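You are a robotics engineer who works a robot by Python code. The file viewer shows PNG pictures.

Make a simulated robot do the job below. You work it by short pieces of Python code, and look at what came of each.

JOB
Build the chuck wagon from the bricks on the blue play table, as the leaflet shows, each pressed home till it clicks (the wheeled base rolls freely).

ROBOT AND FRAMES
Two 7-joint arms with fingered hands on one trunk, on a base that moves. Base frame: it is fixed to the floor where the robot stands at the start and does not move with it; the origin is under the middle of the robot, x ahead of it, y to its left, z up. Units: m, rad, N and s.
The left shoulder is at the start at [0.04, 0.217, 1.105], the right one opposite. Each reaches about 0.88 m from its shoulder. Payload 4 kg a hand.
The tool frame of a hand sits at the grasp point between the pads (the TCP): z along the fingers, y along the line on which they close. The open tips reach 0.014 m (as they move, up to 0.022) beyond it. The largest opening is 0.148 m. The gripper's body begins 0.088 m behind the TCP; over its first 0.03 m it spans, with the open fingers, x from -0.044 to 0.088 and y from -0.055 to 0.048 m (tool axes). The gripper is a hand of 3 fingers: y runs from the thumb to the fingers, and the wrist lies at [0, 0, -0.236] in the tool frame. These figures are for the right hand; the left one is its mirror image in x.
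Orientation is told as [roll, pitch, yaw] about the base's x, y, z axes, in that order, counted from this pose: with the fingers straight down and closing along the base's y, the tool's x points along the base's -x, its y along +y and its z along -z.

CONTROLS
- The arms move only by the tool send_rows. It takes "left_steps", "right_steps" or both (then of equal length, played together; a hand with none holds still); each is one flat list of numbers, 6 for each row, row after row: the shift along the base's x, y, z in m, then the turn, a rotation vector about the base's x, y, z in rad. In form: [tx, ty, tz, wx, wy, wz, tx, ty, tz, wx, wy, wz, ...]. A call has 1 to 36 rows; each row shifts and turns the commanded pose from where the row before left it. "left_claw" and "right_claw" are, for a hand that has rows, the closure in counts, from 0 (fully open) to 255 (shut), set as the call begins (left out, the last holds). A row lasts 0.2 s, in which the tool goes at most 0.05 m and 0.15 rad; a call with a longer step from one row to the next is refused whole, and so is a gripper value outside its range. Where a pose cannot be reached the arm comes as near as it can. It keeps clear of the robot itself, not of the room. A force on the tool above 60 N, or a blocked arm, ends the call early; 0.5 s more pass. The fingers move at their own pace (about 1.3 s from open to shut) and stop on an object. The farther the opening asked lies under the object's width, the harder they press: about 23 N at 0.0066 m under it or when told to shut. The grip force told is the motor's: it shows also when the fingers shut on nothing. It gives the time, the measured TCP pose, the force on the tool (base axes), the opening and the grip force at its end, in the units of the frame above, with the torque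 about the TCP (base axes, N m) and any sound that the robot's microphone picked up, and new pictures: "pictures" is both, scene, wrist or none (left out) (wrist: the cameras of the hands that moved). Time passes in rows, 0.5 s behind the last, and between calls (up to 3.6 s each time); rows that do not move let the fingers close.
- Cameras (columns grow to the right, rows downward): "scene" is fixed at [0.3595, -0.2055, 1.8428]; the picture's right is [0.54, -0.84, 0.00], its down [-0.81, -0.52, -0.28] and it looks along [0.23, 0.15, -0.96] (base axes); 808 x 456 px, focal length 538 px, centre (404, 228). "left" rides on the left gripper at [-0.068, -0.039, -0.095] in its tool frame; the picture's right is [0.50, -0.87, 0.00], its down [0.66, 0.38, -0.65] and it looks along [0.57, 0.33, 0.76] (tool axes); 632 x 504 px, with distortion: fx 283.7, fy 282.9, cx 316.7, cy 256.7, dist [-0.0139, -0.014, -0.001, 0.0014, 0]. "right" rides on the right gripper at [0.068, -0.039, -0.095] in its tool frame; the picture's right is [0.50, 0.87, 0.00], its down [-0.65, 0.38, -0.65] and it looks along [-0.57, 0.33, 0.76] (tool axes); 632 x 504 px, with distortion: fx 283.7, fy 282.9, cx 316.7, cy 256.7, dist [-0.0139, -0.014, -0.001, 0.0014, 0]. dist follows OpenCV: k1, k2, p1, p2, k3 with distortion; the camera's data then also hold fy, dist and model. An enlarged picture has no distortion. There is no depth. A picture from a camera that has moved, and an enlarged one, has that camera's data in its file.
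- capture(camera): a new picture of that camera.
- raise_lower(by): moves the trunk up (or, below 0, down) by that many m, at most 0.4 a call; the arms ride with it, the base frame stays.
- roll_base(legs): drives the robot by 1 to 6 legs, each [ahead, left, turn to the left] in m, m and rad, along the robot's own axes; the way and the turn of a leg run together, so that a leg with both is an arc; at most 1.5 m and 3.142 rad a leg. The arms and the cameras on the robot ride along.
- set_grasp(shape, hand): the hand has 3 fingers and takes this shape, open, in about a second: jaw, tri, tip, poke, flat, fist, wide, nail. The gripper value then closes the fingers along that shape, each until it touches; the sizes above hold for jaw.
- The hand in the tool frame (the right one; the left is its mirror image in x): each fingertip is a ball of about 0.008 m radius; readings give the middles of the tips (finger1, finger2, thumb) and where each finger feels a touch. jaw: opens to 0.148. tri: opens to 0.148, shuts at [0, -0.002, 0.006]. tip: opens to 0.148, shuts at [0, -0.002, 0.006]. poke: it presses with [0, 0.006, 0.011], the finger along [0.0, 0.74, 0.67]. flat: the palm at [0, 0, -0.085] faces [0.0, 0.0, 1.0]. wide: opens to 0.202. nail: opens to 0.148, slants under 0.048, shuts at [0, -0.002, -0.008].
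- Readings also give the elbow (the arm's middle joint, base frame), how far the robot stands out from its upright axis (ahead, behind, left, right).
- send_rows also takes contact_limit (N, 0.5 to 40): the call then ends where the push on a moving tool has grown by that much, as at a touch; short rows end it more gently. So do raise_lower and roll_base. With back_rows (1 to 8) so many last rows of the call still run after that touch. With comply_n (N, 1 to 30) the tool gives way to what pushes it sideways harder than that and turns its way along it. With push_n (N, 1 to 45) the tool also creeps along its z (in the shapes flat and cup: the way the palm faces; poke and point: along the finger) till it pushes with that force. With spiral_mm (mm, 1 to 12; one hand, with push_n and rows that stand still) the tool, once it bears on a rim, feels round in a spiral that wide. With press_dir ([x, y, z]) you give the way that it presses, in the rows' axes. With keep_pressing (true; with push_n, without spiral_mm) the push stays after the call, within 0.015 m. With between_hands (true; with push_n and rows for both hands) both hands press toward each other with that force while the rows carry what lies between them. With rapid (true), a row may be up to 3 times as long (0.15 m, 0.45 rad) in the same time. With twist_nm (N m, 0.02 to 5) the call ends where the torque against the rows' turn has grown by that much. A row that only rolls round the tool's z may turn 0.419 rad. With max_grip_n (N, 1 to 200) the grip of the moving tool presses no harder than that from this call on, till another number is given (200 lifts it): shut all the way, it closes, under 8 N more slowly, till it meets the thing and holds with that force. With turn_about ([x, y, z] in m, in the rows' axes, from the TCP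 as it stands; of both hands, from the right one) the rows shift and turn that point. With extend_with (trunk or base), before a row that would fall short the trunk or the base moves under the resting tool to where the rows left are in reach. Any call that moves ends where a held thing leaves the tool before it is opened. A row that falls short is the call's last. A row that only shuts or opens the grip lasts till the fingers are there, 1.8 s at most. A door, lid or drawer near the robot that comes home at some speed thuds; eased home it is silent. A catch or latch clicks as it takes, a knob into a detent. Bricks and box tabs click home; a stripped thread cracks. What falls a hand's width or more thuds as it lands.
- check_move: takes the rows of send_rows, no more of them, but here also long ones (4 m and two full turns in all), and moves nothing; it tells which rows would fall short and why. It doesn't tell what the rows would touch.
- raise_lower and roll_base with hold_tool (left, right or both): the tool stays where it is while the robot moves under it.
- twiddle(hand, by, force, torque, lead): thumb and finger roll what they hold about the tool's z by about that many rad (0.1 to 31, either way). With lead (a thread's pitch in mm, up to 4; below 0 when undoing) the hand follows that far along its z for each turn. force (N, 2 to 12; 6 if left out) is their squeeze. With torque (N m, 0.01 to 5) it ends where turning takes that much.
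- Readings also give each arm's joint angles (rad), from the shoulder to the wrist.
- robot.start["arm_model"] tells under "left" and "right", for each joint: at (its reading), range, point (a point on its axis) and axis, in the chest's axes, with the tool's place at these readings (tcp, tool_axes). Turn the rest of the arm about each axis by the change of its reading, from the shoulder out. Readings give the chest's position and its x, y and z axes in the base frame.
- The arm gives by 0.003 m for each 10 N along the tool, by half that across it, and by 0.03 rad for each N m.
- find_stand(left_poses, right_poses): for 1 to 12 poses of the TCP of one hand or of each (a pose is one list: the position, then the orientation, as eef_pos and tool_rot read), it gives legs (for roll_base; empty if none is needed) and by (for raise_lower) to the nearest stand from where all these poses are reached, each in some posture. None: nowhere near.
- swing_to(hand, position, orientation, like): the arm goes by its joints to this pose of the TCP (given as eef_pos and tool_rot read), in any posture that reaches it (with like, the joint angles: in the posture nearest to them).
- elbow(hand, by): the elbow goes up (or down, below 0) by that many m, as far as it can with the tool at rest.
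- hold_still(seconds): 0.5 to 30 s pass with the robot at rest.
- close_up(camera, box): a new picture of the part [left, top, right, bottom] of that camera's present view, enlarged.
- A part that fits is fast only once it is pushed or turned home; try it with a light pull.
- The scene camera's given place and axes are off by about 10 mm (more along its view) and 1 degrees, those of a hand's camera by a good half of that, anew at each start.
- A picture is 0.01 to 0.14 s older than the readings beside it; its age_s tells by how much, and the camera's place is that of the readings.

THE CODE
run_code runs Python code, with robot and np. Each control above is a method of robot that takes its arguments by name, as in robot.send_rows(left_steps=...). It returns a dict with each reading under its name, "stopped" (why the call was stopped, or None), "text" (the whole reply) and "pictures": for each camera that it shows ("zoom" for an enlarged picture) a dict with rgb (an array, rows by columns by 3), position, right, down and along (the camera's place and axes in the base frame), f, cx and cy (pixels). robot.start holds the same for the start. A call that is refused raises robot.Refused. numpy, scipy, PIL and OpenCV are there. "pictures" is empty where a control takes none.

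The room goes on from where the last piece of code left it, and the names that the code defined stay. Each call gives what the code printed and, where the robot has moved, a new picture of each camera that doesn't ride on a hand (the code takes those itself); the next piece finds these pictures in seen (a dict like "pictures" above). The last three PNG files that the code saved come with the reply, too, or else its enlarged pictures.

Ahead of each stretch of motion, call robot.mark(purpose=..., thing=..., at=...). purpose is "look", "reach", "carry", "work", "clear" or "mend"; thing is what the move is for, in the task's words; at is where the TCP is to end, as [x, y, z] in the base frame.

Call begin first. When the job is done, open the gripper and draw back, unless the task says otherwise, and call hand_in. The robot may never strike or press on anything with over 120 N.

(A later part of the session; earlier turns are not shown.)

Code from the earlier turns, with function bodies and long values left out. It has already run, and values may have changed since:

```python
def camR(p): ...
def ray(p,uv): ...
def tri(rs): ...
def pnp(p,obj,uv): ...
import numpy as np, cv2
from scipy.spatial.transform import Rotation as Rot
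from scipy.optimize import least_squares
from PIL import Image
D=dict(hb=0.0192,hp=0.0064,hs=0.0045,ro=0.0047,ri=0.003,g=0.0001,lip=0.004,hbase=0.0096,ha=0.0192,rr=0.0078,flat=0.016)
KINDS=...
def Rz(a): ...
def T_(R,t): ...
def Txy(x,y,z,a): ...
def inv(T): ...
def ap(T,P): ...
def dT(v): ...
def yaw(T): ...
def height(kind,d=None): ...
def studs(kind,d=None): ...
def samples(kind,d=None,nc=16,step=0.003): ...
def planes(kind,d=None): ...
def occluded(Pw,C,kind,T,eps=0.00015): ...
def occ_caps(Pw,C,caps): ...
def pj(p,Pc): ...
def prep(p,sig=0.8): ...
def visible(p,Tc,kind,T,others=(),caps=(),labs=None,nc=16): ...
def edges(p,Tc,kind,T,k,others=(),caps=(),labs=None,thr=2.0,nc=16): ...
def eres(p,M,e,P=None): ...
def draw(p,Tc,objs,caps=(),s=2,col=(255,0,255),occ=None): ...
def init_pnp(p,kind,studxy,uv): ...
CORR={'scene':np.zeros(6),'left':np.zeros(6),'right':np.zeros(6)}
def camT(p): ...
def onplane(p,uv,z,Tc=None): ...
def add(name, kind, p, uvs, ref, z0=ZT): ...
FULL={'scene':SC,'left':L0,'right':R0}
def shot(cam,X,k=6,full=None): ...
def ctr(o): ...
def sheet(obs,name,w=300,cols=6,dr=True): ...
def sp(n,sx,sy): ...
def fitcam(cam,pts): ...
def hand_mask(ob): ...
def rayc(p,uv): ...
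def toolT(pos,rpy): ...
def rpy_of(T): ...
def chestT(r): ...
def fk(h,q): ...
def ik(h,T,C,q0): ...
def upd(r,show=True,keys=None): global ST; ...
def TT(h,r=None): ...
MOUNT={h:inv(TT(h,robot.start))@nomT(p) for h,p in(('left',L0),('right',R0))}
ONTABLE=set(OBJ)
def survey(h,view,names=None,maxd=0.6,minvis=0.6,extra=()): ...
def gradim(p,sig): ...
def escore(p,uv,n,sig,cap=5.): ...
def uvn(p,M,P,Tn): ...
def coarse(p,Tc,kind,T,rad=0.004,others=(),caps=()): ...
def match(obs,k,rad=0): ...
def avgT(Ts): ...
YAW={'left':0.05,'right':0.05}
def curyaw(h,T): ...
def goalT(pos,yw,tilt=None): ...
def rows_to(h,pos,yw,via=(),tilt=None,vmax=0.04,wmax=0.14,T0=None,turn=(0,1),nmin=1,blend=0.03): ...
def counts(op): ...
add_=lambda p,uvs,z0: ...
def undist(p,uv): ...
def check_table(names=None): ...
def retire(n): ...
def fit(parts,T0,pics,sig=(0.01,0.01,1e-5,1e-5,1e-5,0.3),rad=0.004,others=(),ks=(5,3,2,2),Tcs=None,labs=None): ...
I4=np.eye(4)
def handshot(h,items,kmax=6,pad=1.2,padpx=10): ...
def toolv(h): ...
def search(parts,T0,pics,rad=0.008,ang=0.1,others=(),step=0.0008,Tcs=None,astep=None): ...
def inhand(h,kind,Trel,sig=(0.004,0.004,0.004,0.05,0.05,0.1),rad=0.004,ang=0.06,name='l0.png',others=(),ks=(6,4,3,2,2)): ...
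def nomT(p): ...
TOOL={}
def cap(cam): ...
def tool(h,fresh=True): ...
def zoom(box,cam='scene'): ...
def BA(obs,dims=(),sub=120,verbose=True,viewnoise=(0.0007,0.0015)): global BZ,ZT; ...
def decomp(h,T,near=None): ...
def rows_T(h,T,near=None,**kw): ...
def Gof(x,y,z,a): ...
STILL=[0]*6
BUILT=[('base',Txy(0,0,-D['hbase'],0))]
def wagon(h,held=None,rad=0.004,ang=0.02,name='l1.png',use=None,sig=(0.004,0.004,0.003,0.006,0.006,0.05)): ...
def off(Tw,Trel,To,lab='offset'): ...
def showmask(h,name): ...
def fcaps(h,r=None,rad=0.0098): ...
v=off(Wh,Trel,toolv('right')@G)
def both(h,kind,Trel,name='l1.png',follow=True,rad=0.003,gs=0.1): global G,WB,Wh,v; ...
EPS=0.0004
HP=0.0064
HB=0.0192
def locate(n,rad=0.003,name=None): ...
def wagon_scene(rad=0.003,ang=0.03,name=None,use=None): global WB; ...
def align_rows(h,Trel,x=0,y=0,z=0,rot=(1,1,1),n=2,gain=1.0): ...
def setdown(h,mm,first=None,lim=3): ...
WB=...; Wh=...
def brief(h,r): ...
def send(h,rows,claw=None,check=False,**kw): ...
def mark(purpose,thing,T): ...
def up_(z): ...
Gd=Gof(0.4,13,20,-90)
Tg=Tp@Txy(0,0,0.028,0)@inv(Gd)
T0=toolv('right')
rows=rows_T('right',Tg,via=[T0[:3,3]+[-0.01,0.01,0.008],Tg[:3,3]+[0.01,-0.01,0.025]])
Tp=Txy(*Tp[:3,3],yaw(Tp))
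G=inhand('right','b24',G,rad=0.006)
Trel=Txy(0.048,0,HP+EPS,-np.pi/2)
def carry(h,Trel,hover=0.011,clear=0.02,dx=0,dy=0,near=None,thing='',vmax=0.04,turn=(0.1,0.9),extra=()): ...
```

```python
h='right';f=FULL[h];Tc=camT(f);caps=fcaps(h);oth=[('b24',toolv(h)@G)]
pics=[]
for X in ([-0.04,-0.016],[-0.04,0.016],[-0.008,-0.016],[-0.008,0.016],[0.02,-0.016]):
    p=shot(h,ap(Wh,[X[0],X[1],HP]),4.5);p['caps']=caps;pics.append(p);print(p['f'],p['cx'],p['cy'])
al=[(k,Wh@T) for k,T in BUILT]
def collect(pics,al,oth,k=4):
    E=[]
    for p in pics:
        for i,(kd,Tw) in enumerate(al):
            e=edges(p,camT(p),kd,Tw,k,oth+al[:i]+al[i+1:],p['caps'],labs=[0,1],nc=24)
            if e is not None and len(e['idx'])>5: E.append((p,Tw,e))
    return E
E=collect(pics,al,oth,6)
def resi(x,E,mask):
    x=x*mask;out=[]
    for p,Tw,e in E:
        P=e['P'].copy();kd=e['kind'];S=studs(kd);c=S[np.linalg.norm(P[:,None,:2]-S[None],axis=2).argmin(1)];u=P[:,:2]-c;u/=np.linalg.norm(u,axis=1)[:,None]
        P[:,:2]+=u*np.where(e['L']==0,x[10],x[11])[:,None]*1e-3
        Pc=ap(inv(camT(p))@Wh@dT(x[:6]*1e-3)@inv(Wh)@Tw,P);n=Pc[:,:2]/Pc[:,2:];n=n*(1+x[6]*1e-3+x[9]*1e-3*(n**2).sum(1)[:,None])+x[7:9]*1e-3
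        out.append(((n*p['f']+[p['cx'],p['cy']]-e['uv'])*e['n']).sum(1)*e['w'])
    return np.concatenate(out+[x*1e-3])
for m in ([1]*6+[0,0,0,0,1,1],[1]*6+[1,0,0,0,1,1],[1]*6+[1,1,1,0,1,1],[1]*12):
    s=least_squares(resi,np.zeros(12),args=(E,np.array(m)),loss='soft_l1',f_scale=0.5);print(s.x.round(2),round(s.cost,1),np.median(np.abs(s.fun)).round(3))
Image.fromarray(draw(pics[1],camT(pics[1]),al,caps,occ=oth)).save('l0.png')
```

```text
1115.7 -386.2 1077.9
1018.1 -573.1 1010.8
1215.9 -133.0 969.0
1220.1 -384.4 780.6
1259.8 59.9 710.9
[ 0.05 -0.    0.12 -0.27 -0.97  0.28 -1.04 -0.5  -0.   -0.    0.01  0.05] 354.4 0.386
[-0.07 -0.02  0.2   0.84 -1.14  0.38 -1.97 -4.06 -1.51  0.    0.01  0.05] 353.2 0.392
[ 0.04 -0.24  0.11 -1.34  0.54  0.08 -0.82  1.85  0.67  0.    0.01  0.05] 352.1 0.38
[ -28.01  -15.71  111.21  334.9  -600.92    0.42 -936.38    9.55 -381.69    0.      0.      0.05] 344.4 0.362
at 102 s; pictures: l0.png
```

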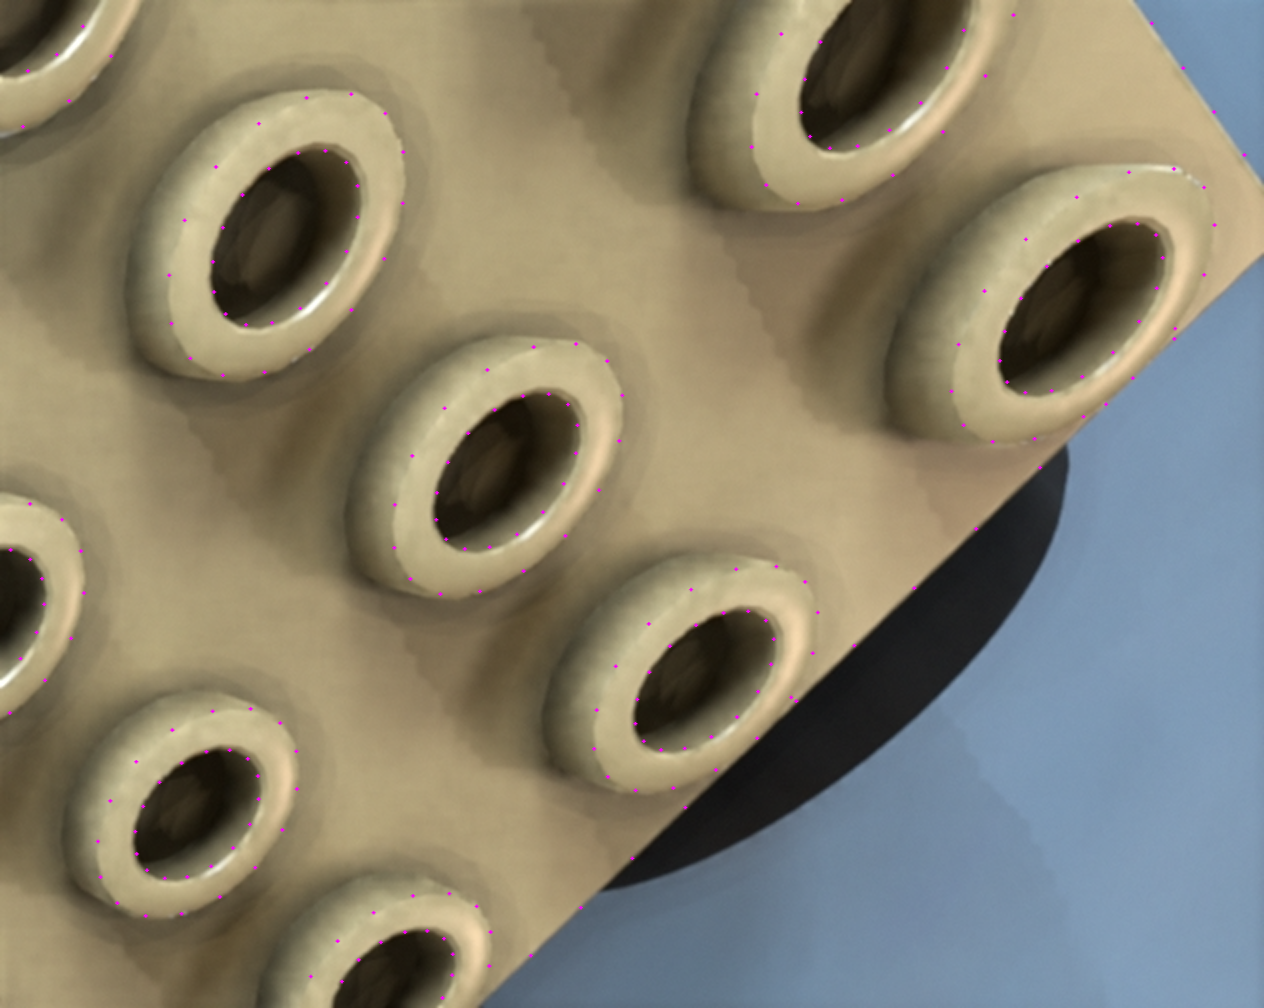

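```python
def adjust_mount(h,rv,t):
    M=MOUNT[h]@dT(CORR[h]);M2=T_(Rot.from_rotvec(rv).as_matrix()@M[:3,:3],M[:3,3]+np.array(t))
    d=inv(MOUNT[h])@M2;CORR[h]=np.r_[d[:3,3],Rot.from_matrix(d[:3,:3]).as_rotvec()];return M2@inv(M)
A=adjust_mount('right',[0,-np.radians(0.3),0],[-0.0004,0.0008,0]);G=A@G
def inhand(h,kind,Trel,sig=(0.004,0.004,0.004,0.05,0.05,0.1),rad=0.004,ang=0.06,name='l0.png',others=(),ks=(6,4,3,2,2),quiet=False):
    global GI
    Tt=toolv(h);p=handshot(h,[(kind,Tt@Trel)],pad=1.25,padpx=14)
    T0=Tt@Trel
    if kind=='round': ang=0;sig=tuple(sig[:5])+(1e-5,)
    if rad: T0,sc=search([(kind,I4)],T0,[p],rad,ang,others)
    T,info=fit([(kind,I4)],T0,[p],sig=sig,rad=0,others=others,ks=ks);G=inv(Tt)@T;GI=info
    if not quiet: print('in hand: pos mm',(G[:3,3]*1000).round(1),'tilt deg',np.degrees(G[:2,2]).round(2),'yaw',round(np.degrees(np.arctan2(G[1,0],G[0,0])),2),info['n'],info['med'],info['inl'])
    if name: Image.fromarray(draw(p,camT(p),[(kind,T)],p['caps'],occ=others)).save(name)
    return G
def both(h,kind,Trel,name='l1.png',follow=False,rad=0.003,gs=0.04,name0=None):
    global G,Wh,WB,v
    G=inhand(h,kind,G,name=name0,rad=rad,sig=(0.004,0.004,0.004,gs,gs,0.1),ks=(10,6,4,3,2,2),others=[(k,WB@T) for k,T in BUILT[-8:]])
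    if follow:
        d=(inv(WB)@toolv(h)@G)[0,3]-(Trel@Txy(v[0]/1000,v[1]/1000,0,0))[0,3];WB=WB@Txy(d,0,0,0)
    Wh=wagon(h,(kind,G),rad=rad,name=name,sig=(0.004,0.004,0.003,0.004,0.004,0.05));WB=Txy(*Wh[:3,3],yaw(Wh))
    v=off(Wh,Trel,toolv(h)@G)
def err(kind):
    nx,ny,_=KINDS[kind];a=np.radians(abs(v[5]))*8*(kind!='round')
    return max(abs(v[0])+a*(ny-1),abs(v[1])+a*(nx-1))
def seat(h,kind,Trel,tol=0.3,tries=6,rot=(1,1,1),bias=(0,0),zh=5.2):
    for i in range(tries):
        if v[2]<3.85 and err(kind)<0.7: print('ENGAGED');return True
        if v[2]>zh+1.8: r=send(h,align_rows(h,Trel,bias[0],bias[1],zh,rot=rot,n=2))
        elif err(kind)>tol+max(np.abs(bias)): r=send(h,align_rows(h,Trel,bias[0],bias[1],max(zh-0.3,min(v[2],zh)),rot=(0,0,0.7*rot[2]),n=1,gain=0.8))
        else:
            a=align_rows(h,Trel,0,0,2.6,rot=(0,0,0),n=3,gain=0.5);r=send(h,a,contact_limit=4)
        both(h,kind,Trel,rad=0.0015)
    return v[2]<3.85 and err(kind)<0.7
both('right','b24',Trel,name=None)
ok=seat('right','b24',Trel)
```

```text
in hand: pos mm [ 0.1 16.9 18.8] tilt deg [-0.22  0.95] yaw -89.76 453 0.3 0.85
wagon moved (own axes) mm [1.0501 0.804  0.0508] rot deg [-0.0128  0.1183  0.0022] {'n': 1230, 'med': 0.31, 'inl': 0.92, 'sd': array([0.0174, 0.0342, 0.0665, 1.3473, 1.5007, 0.5239])}
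offset mm [ 0.08  4.57 11.57] deg [ 0.47 -0.82  0.16]
right t 103.3 pos [0.7544, -0.2653, 0.7821] rot [0.021, -0.009, -0.477] F [0.3, 0.1, 0.6] M [-0.03, 0.02, -0.02] open 0.0324 grip 17.6
  tips [[21.2, 13.3, 4.2], [-21.4, 11.8, 5.9], [-0.2, -18.5, 4.4]] q [1.244, 0.445, -1.314, 1.491, -2.546, 2.0, 2.428]  ['right_touch: [[0.0156, 0.0131, 0.0053], [-0.0162, 0.0119, 0.005], [-0.0001, -0.0139, 0.0046]]']
in hand: pos mm [-0.  17.4 18.9] tilt deg [-0.17  0.76] yaw -89.6 452 0.29 0.88
wagon moved (own axes) mm [-0.1941 -0.4005  0.9944] rot deg [ 0.0671  0.1636 -0.0966] {'n': 1128, 'med': 0.29, 'inl': 0.91, 'sd': array([0.0165, 0.0335, 0.0652, 1.2543, 1.4639, 0.5302])}
offset mm [-1.09  0.13  4.81] deg [ 0.49  0.31 -0.43]
right t 103.7 pos [0.7531, -0.2648, 0.7827] rot [0.023, -0.003, -0.467] F [0.1, -0.2, -0.5] M [0.01, 0.01, 0.01] open 0.0324 grip 18.9
  tips [[21.2, 13.3, 4.2], [-21.4, 11.8, 5.9], [-0.2, -18.5, 4.4]] q [1.244, 0.449, -1.311, 1.491, -2.538, 1.998, 2.417]  ['right_touch: [[0.0163, 0.0132, 0.005], [-0.0162, 0.0123, 0.0052], [0.0, -0.0139, 0.0046]]']
in hand: pos mm [-0.1 17.4 18.9] tilt deg [-0.15  0.61] yaw -89.48 452 0.32 0.85
wagon moved (own axes) mm [-0.6597  0.156  -0.0453] rot deg [0.0873 0.1581 0.148 ] {'n': 1137, 'med': 0.29, 'inl': 0.91, 'sd': array([0.0167, 0.0346, 0.0665, 1.2775, 1.4517, 0.5354])}
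offset mm [-0.63 -0.14  5.39] deg [ 0.11  0.63 -0.16]
right t 104.1 pos [0.753, -0.2649, 0.7828] rot [0.022, 0.0, -0.464] F [1.0, 0.0, -0.8] M [-0.01, -0.04, 0.03] open 0.0324 grip 18.5
  tips [[21.2, 13.3, 4.2], [-21.4, 11.8, 5.9], [-0.2, -18.5, 4.4]] q [1.244, 0.45, -1.309, 1.491, -2.538, 1.997, 2.416]  ['right_touch: [[0.0161, 0.0134, 0.0045], [-0.0159, 0.012, 0.0044], [0.0004, -0.0143, 0.0046]]']
in hand: pos mm [-0.1 17.4 18.9] tilt deg [-0.14  0.6 ] yaw -89.53 453 0.31 0.85
wagon moved (own axes) mm [ 0.0637 -0.0217  0.0539] rot deg [ 0.0405  0.1551 -0.006 ] {'n': 1140, 'med': 0.28, 'inl': 0.9, 'sd': array([0.0168, 0.0349, 0.0671, 1.2882, 1.4501, 0.5426])}
offset mm [-0.5  -0.34  5.38] deg [-0.    0.68  0.01]
right t 104.7 pos [0.7526, -0.266, 0.7816] rot [0.021, -0.002, -0.469] F [0.4, 1.0, -0.4] M [-0.02, 0.0, 0.0] open 0.0324 grip 18.3
  tips [[21.2, 13.3, 4.2], [-21.4, 11.8, 5.9], [-0.2, -18.5, 4.4]] q [1.243, 0.452, -1.309, 1.494, -2.538, 1.997, 2.417]  ['right_touch: [[0.0167, 0.013, 0.0057], [-0.0162, 0.012, 0.0049], [-0.0001, -0.0137, 0.0053]]']
in hand: pos mm [-0.1 17.4 18.9] tilt deg [-0.16  0.58] yaw -89.64 453 0.3 0.85
wagon moved (own axes) mm [ 0.2823  0.7639 -0.1341] rot deg [ 0.0338  0.1157 -0.1563] {'n': 1136, 'med': 0.29, 'inl': 0.9, 'sd': array([0.0168, 0.0359, 0.0678, 1.2784, 1.4513, 0.5481])}
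offset mm [ 0.55 -0.41  4.98] deg [0.01 0.66 0.09]
right t 105.5 pos [0.7555, -0.2658, 0.7813] rot [0.021, 0.0, -0.469] F [-0.9, -0.1, 0.0] M [-0.01, -0.03, 0.01] open 0.0327 grip 18.0
  tips [[21.2, 13.3, 4.2], [-21.4, 11.8, 5.9], [-0.2, -18.5, 4.4]] q [1.244, 0.45, -1.311, 1.485, -2.536, 1.997, 2.412]  ['right_touch: [[0.016, 0.0127, 0.0055], [-0.0154, 0.0125, 0.0053], [0.0002, -0.0144, 0.0049]]']
in hand: pos mm [-0.  17.4 18.9] tilt deg [-0.14  0.61] yaw -89.7 452 0.3 0.88
wagon moved (own axes) mm [ 0.1658 -0.3297 -0.3082] rot deg [-0.0432  0.1491 -0.0694] {'n': 1163, 'med': 0.28, 'inl': 0.91, 'sd': array([0.0166, 0.0347, 0.0655, 1.2809, 1.4387, 0.5342])}
offset mm [-0.16  0.81  5.05] deg [-0.04  0.62  0.15]
right t 106.1 pos [0.7541, -0.266, 0.7802] rot [0.023, -0.001, -0.468] F [-0.6, 0.7, 0.2] M [0.04, -0.01, 0.05] open 0.0323 grip 17.6
  tips [[21.2, 13.3, 4.2], [-19.6, 11.3, 4.7], [-0.2, -18.5, 4.4]] q [1.243, 0.452, -1.311, 1.492, -2.538, 1.997, 2.416]  ['right_touch: [[0.016, 0.0127, 0.0049], [-0.0164, 0.0124, 0.0049], [0.0001, -0.0137, 0.0048]]']
in hand: pos mm [ 0.1 17.6 18.9] tilt deg [-0.12  0.24] yaw -89.9 448 0.29 0.86
wagon moved (own axes) mm [ 0.187  -0.0495 -1.0202] rot deg [0.0249 0.1672 0.0557] {'n': 1137, 'med': 0.29, 'inl': 0.9, 'sd': array([0.0168, 0.0356, 0.0677, 1.279 , 1.4625, 0.5481])}
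offset mm [-0.16 -0.22  5.06] deg [0.07 1.01 0.37]
at 106 s; pictures: scene, l1.png
```

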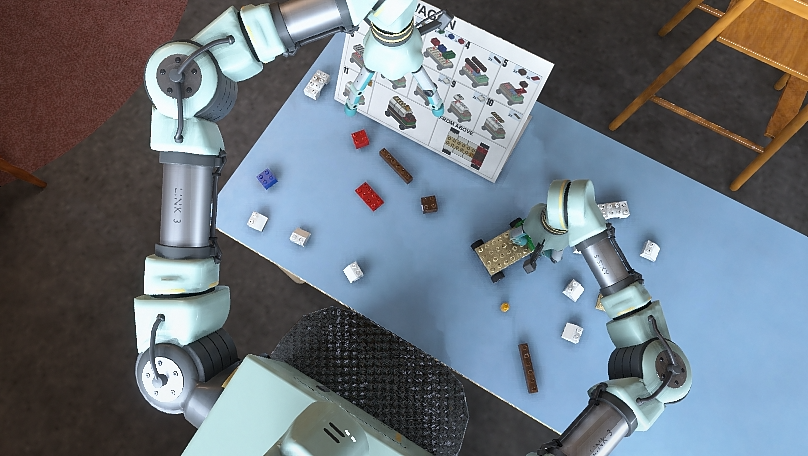

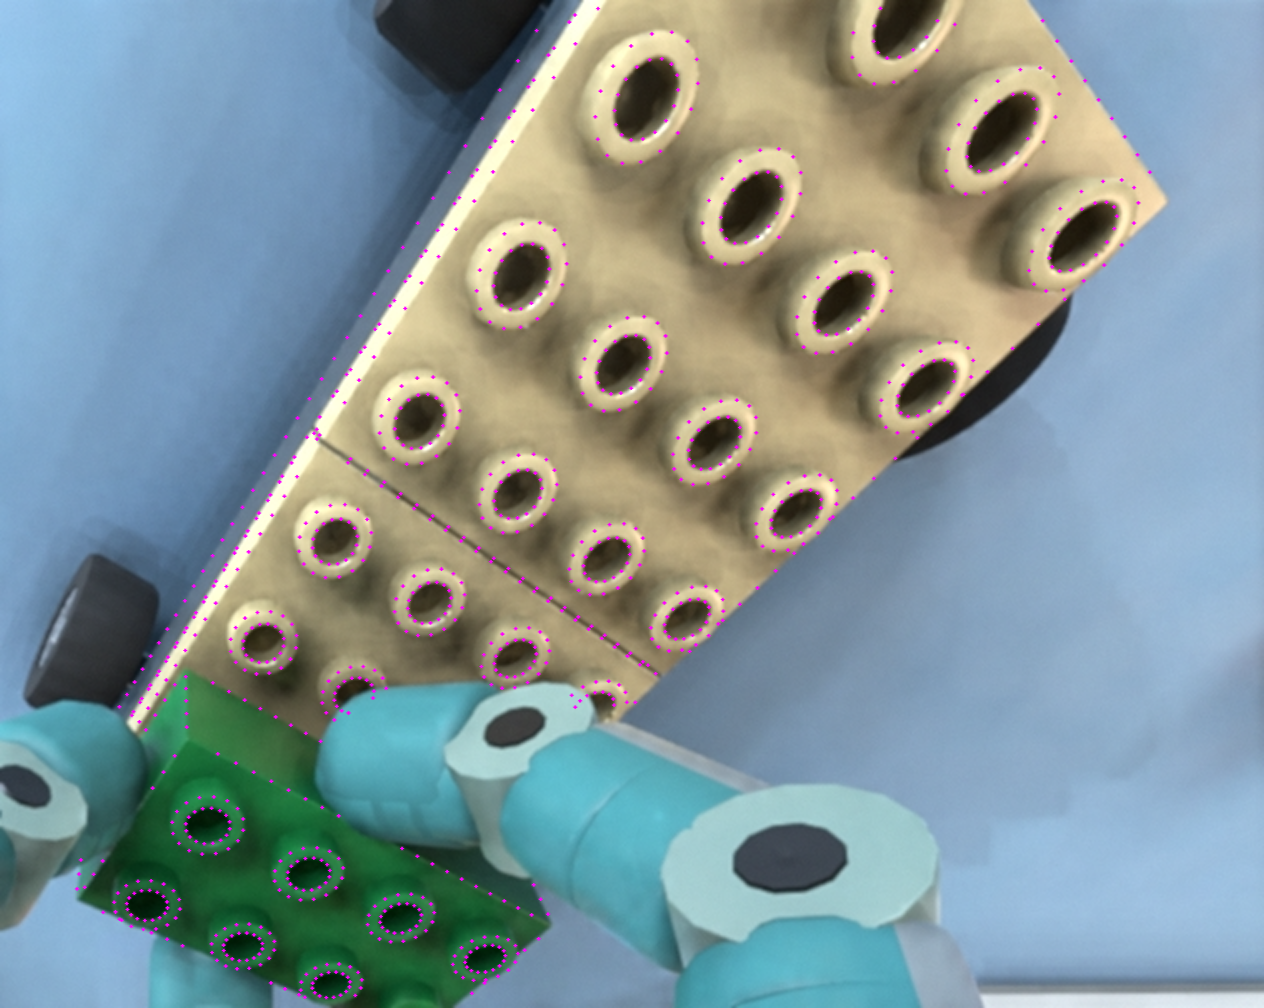

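```python
r=send('right',align_rows('right',Trel,0,0,2.4,rot=(0,0.4,0.4),n=3,gain=0.5),contact_limit=4)
both('right','b24',Trel,rad=0.0015)
```

```text
right t 107.2 pos [0.7533, -0.2671, 0.7802] rot [0.012, -0.003, -0.47] F [-0.1, -0.3, 3.0] M [0.03, 0.0, -0.01] open 0.0323 grip 18.1
  tips [[21.2, 13.3, 4.2], [-21.4, 12.1, 5.4], [-0.2, -18.5, 4.4]] q [1.248, 0.445, -1.319, 1.482, -2.541, 2.002, 2.414]  ['right_touch: [[0.0163, 0.0133, 0.0041], [-0.0162, 0.012, 0.0045], [-0.0003, -0.0141, 0.0055]]']
in hand: pos mm [ 0.  17.6 18.7] tilt deg [-0.08  0.23] yaw -89.62 454 0.29 0.87
wagon moved (own axes) mm [-0.2255 -1.0318  0.7537] rot deg [ 0.0658  0.1263 -0.0863] {'n': 1131, 'med': 0.28, 'inl': 0.9, 'sd': array([0.0165, 0.0348, 0.0675, 1.2609, 1.4515, 0.5358])}
offset mm [-0.02 -0.1   3.92] deg [0.23 0.39 0.07]
at 107 s; pictures: scene, l1.png
```

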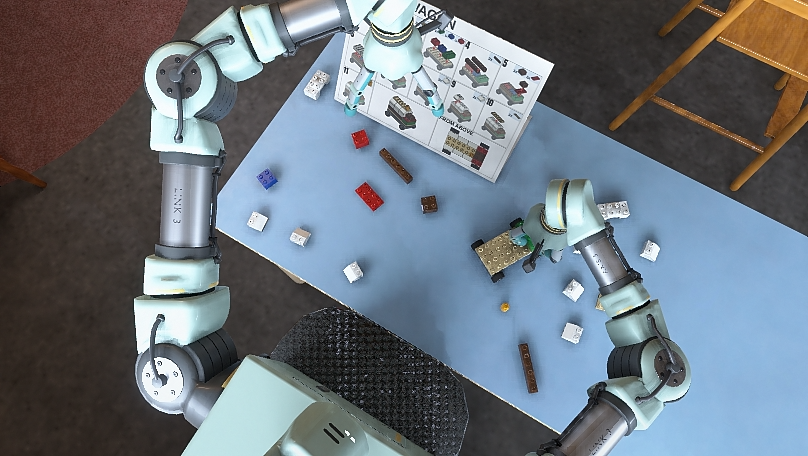

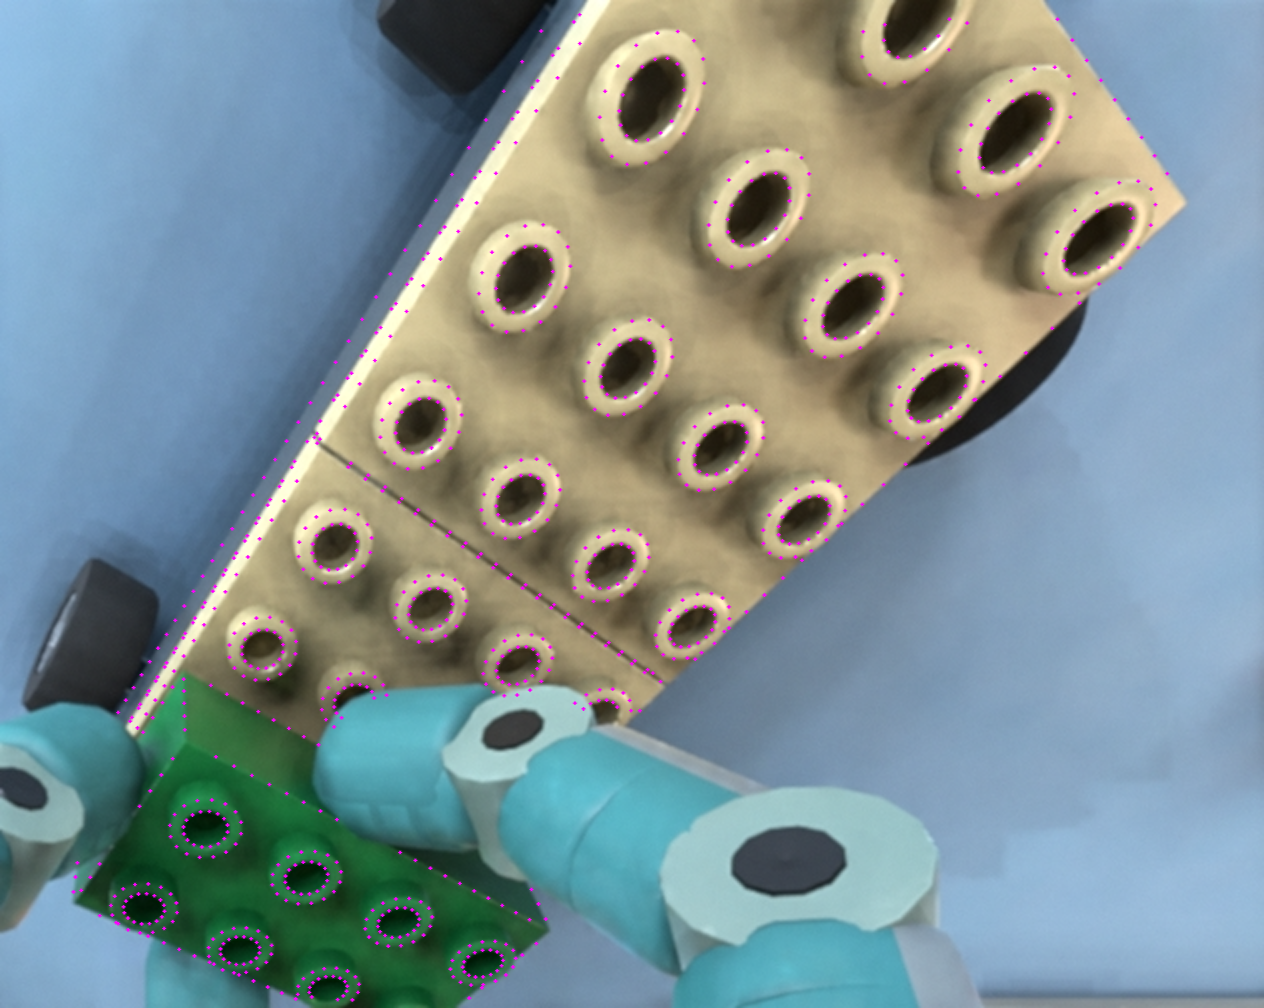

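```python
mark('work','press the green brick home',toolv('right')[:3,3]-up_(0.004))
r=send('right',[STILL]*8,push_n=26,press_dir=[0,0,-1],max_grip_n=22)
both('right','b24',Trel,rad=0.004,follow=True)
```

```text
right t 109.0 pos [0.7545, -0.2667, 0.774] rot [0.02, -0.008, -0.469] F [-1.6, -4.4, 24.7] M [0.07, 0.09, 0.06] open 0.0351 grip 22.0
  tips [[20.6, 9.7, 2.8], [-20.5, 8.6, 4.3], [-0.3, -18.7, 4.0]] q [1.23, 0.445, -1.312, 1.471, -2.546, 1.979, 2.414]  ['right_touch: [[0.0172, 0.0101, 0.0057], [-0.0163, 0.0093, 0.0037], [0.0005, -0.0142, 0.0047]]']
in hand: pos mm [-0.2 18.2 14.6] tilt deg [-0.39 -2.14] yaw -89.65 460 0.28 0.88
wagon moved (own axes) mm [-0.1133  0.8538 -0.052 ] rot deg [0.0281 0.1965 0.0511] {'n': 1034, 'med': 0.27, 'inl': 0.91, 'sd': array([0.0165, 0.0366, 0.0675, 1.1836, 1.4223, 0.5445])}
offset mm [-0.07 -0.01  2.12] deg [0.22 3.29 0.06]
at 109 s; pictures: scene, l1.png
```

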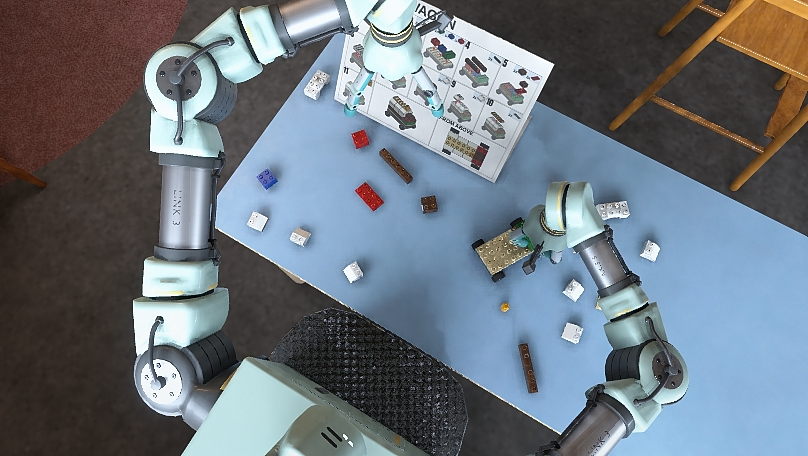

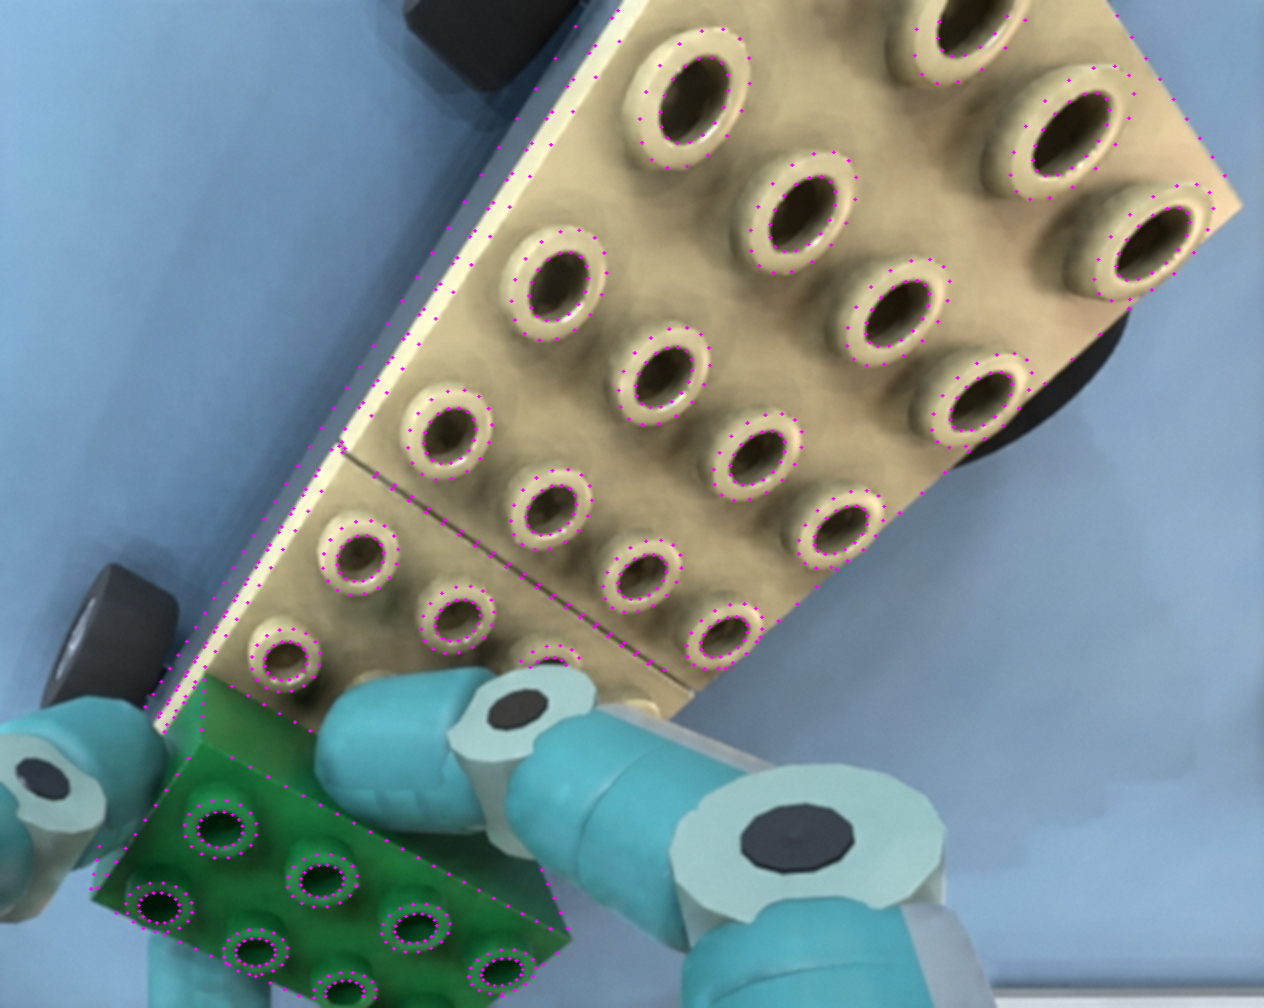

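```python
def release(h,opening,rise=0.012,unload=True):
    if unload: send(h,[STILL]*3,push_n=1,press_dir=[0,0,-1])
    n=max(2,int(np.ceil(rise/0.012)))
    return send(h,[STILL]+[[0,0,rise/n,0,0,0]]*n,claw=counts(opening))
def over(h,Xw,gap=0.004,yw=None,via=()):
    """shut fingertips over the point Xw (wagon frame; its z is the stud tops)"""
    pos=ap(WB,Xw)+up_(0.0148+gap);T0=toolv(h);y=curyaw(h,T0) if yw is None else yw
    rows=list(rows_to(h,pos,y,vmax=0.012,nmin=3,via=via))
    r=send(h,rows+[STILL]*max(0,6-len(rows)),claw=255,max_grip_n=15)
    return r
Tp=toolv('right')@G
r=release('right',0.042,rise=0.024)
ztop=HP+HB+0.0044
mark('work','press the raised end of the green brick home',ap(WB,[0.046,0.016,ztop+0.015]))
r=over('right',[0.046,0.016,ztop+0.003])
G=inv(toolv('right'))@Tp
both('right','b24',Trel,rad=0.005)
```

```text
right t 110.0 pos [0.7539, -0.2679, 0.7753] rot [0.015, -0.005, -0.47] F [0.1, -0.9, 4.2] M [0.07, 0.03, 0.01] open 0.0346 grip 21.8
  tips [[22.0, 11.0, 3.9], [-20.5, 8.6, 4.3], [-0.3, -18.7, 4.0]] q [1.237, 0.447, -1.318, 1.48, -2.543, 1.99, 2.417]  ['right_touch: [[0.0159, 0.0112, 0.005], [-0.0158, 0.009, 0.0034], [-0.0004, -0.0139, 0.0034]]']
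right t 111.9 pos [0.7522, -0.2655, 0.7991] rot [0.015, -0.007, -0.468] F [0.2, 0.6, -0.1] M [-0.02, 0.01, 0.01] open 0.0408 grip 0.0
  tips [[24.2, 12.3, 4.9], [-24.6, 12.7, 4.6], [-0.1, -27.5, 4.6]] q [1.281, 0.452, -1.319, 1.504, -2.527, 2.032, 2.414]  []
right t 113.7 pos [0.769, -0.236, 0.8041] rot [0.005, -0.001, -0.471] F [0.0, -0.2, -0.7] M [-0.01, 0.02, 0.02] open 0.0 grip 6.7
  tips [[7.1, 4.1, 6.6], [-8.6, 4.9, 7.3], [-0.5, -5.7, 6.6]] q [1.311, 0.353, -1.333, 1.375, -2.522, 2.032, 2.391]  []
in hand: pos mm [  0.2 -16.1  42.8] tilt deg [ 0.2  -3.28] yaw -89.64 271 0.36 0.86
wagon moved (own axes) mm [-1.043  -0.0393  1.1525] rot deg [ 0.0566  0.0343 -0.0649] {'n': 919, 'med': 0.23, 'inl': 0.95, 'sd': array([0.0234, 0.0256, 0.0669, 2.0639, 2.0021, 0.5072])}
offset mm [-0.12 -0.07  2.1 ] deg [0.2  3.52 0.06]
at 114 s; pictures: scene, l1.png
```

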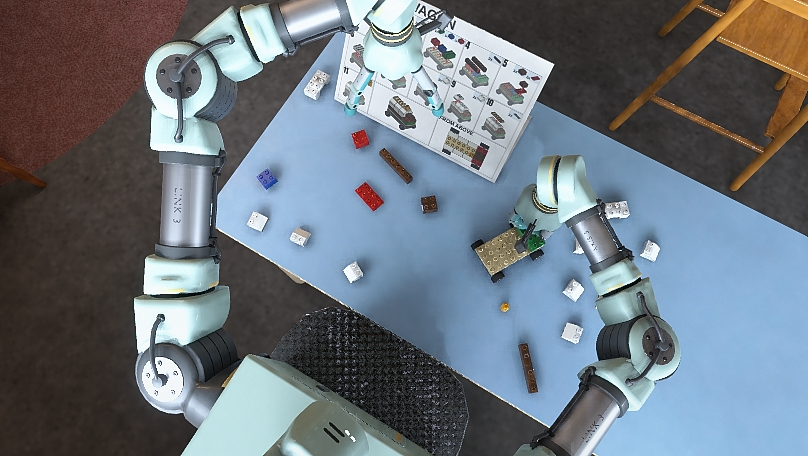

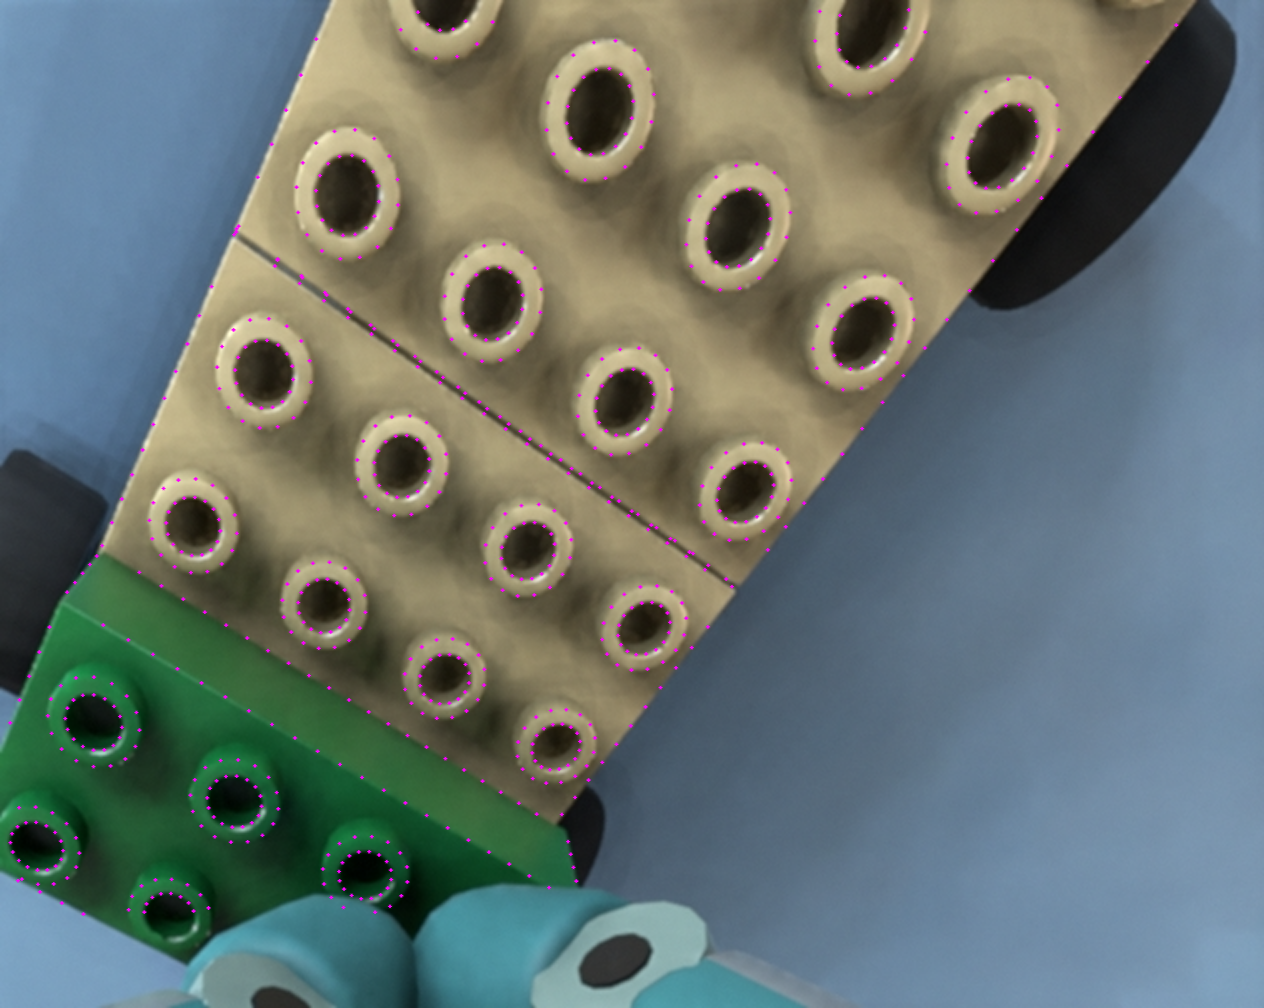

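```python
ex=WB[:3,0]
r=send('right',[np.r_[-0.0018*ex-up_(0.002),0,0,0]]+[STILL]*8,push_n=20,press_dir=[0,0,-1])
G=inv(toolv('right'))@WB@Trel
both('right','b24',Trel,rad=0.004)
```

```text
right t 115.7 pos [0.7678, -0.2349, 0.7969] rot [0.005, 0.006, -0.471] F [-1.0, -1.7, 19.4] M [-0.04, 0.05, -0.02] open 0.0 grip 15.0
  tips [[5.1, 5.1, 5.3], [-6.1, 3.4, 5.7], [-0.5, -3.7, 6.2]] q [1.3, 0.346, -1.333, 1.354, -2.522, 2.019, 2.386]  []
in hand: pos mm [ -2.7 -16.6  37.7] tilt deg [ 2.99 -0.02] yaw -89.8 238 0.34 0.77
wagon moved (own axes) mm [ 1.3612 -0.4366 -0.6519] rot deg [0.0521 0.1796 0.0953] {'n': 932, 'med': 0.24, 'inl': 0.94, 'sd': array([0.0232, 0.0255, 0.0647, 2.0322, 1.9492, 0.5067])}
offset mm [-0.06 -0.03  1.11] deg [2.94 0.19 0.07]
at 116 s; pictures: scene, l1.png
```

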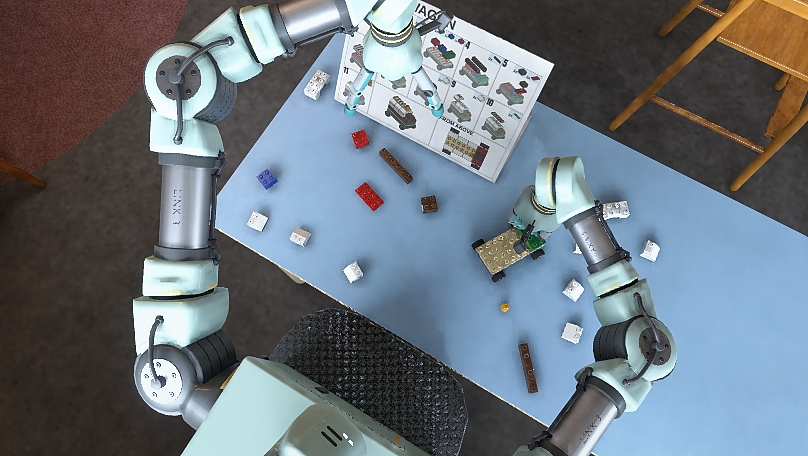

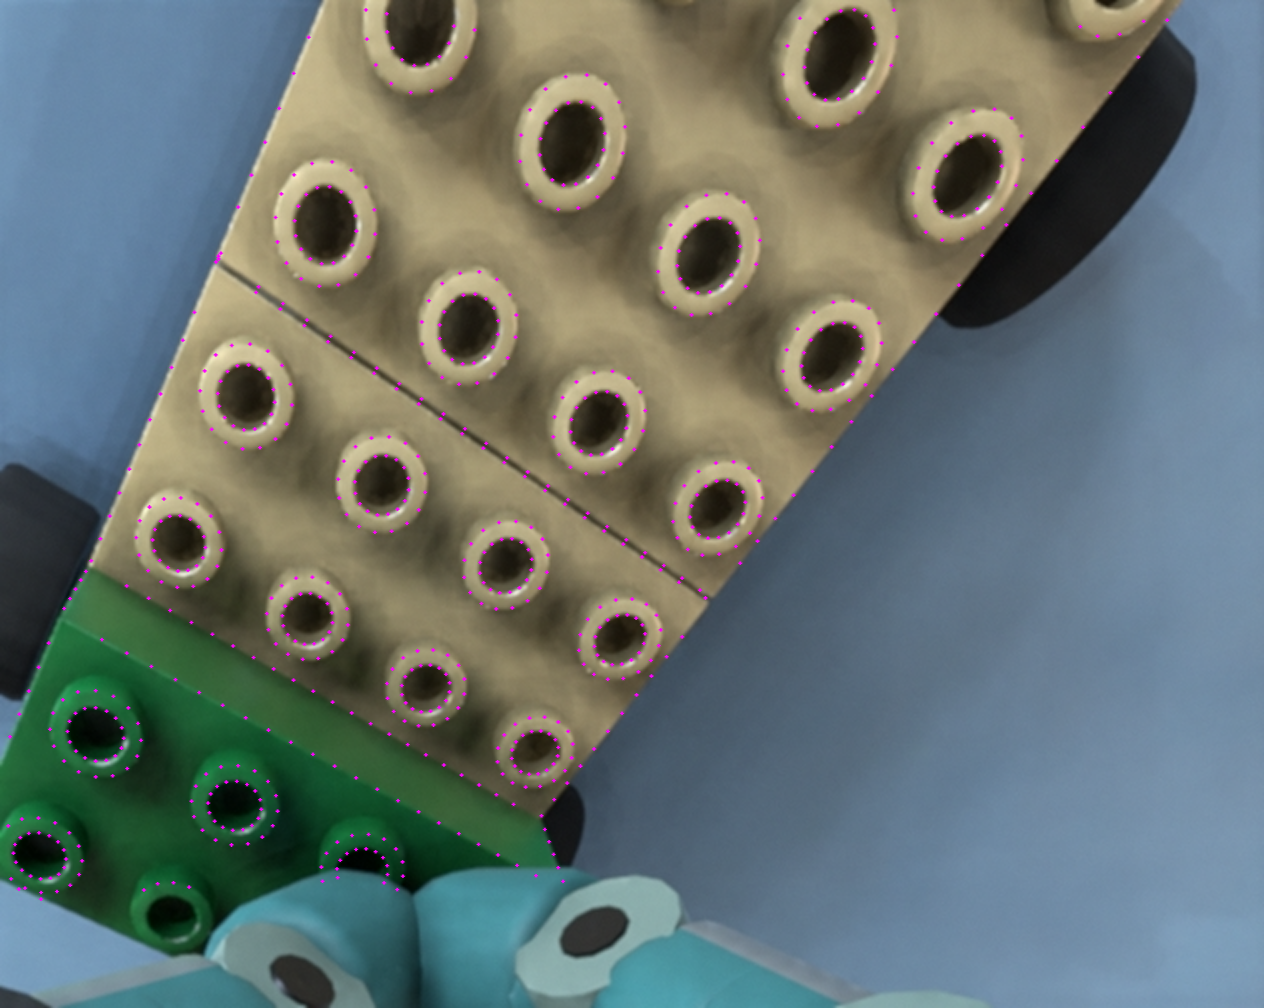

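```python
r=send('right',[STILL]*7,push_n=34,press_dir=[0,0,-1])
both('right','b24',Trel,rad=0.003)
```

```text
right t 117.5 pos [0.7697, -0.2357, 0.7955] rot [0.007, 0.004, -0.471] F [-2.6, -4.1, 34.7] M [-0.09, 0.17, 0.01] open 0.0 grip 14.5
  tips [[5.1, 5.1, 5.3], [-5.6, 5.3, 7.0], [-0.1, -3.3, 5.2]] q [1.297, 0.342, -1.333, 1.344, -2.522, 2.014, 2.382]  ['heard: click']
in hand: pos mm [ -1.5 -16.2  37.5] tilt deg [0.24 0.34] yaw -89.7 228 0.34 0.74
wagon moved (own axes) mm [-0.1611  0.8774 -0.5207] rot deg [ 0.1097  0.1994 -0.0086] {'n': 915, 'med': 0.24, 'inl': 0.95, 'sd': array([0.0251, 0.0272, 0.0693, 2.1477, 2.0838, 0.5531])}
offset mm [-0.07 -0.02  0.5 ] deg [ 0.25 -0.06 -0.04]
at 118 s; pictures: scene, l1.png
```

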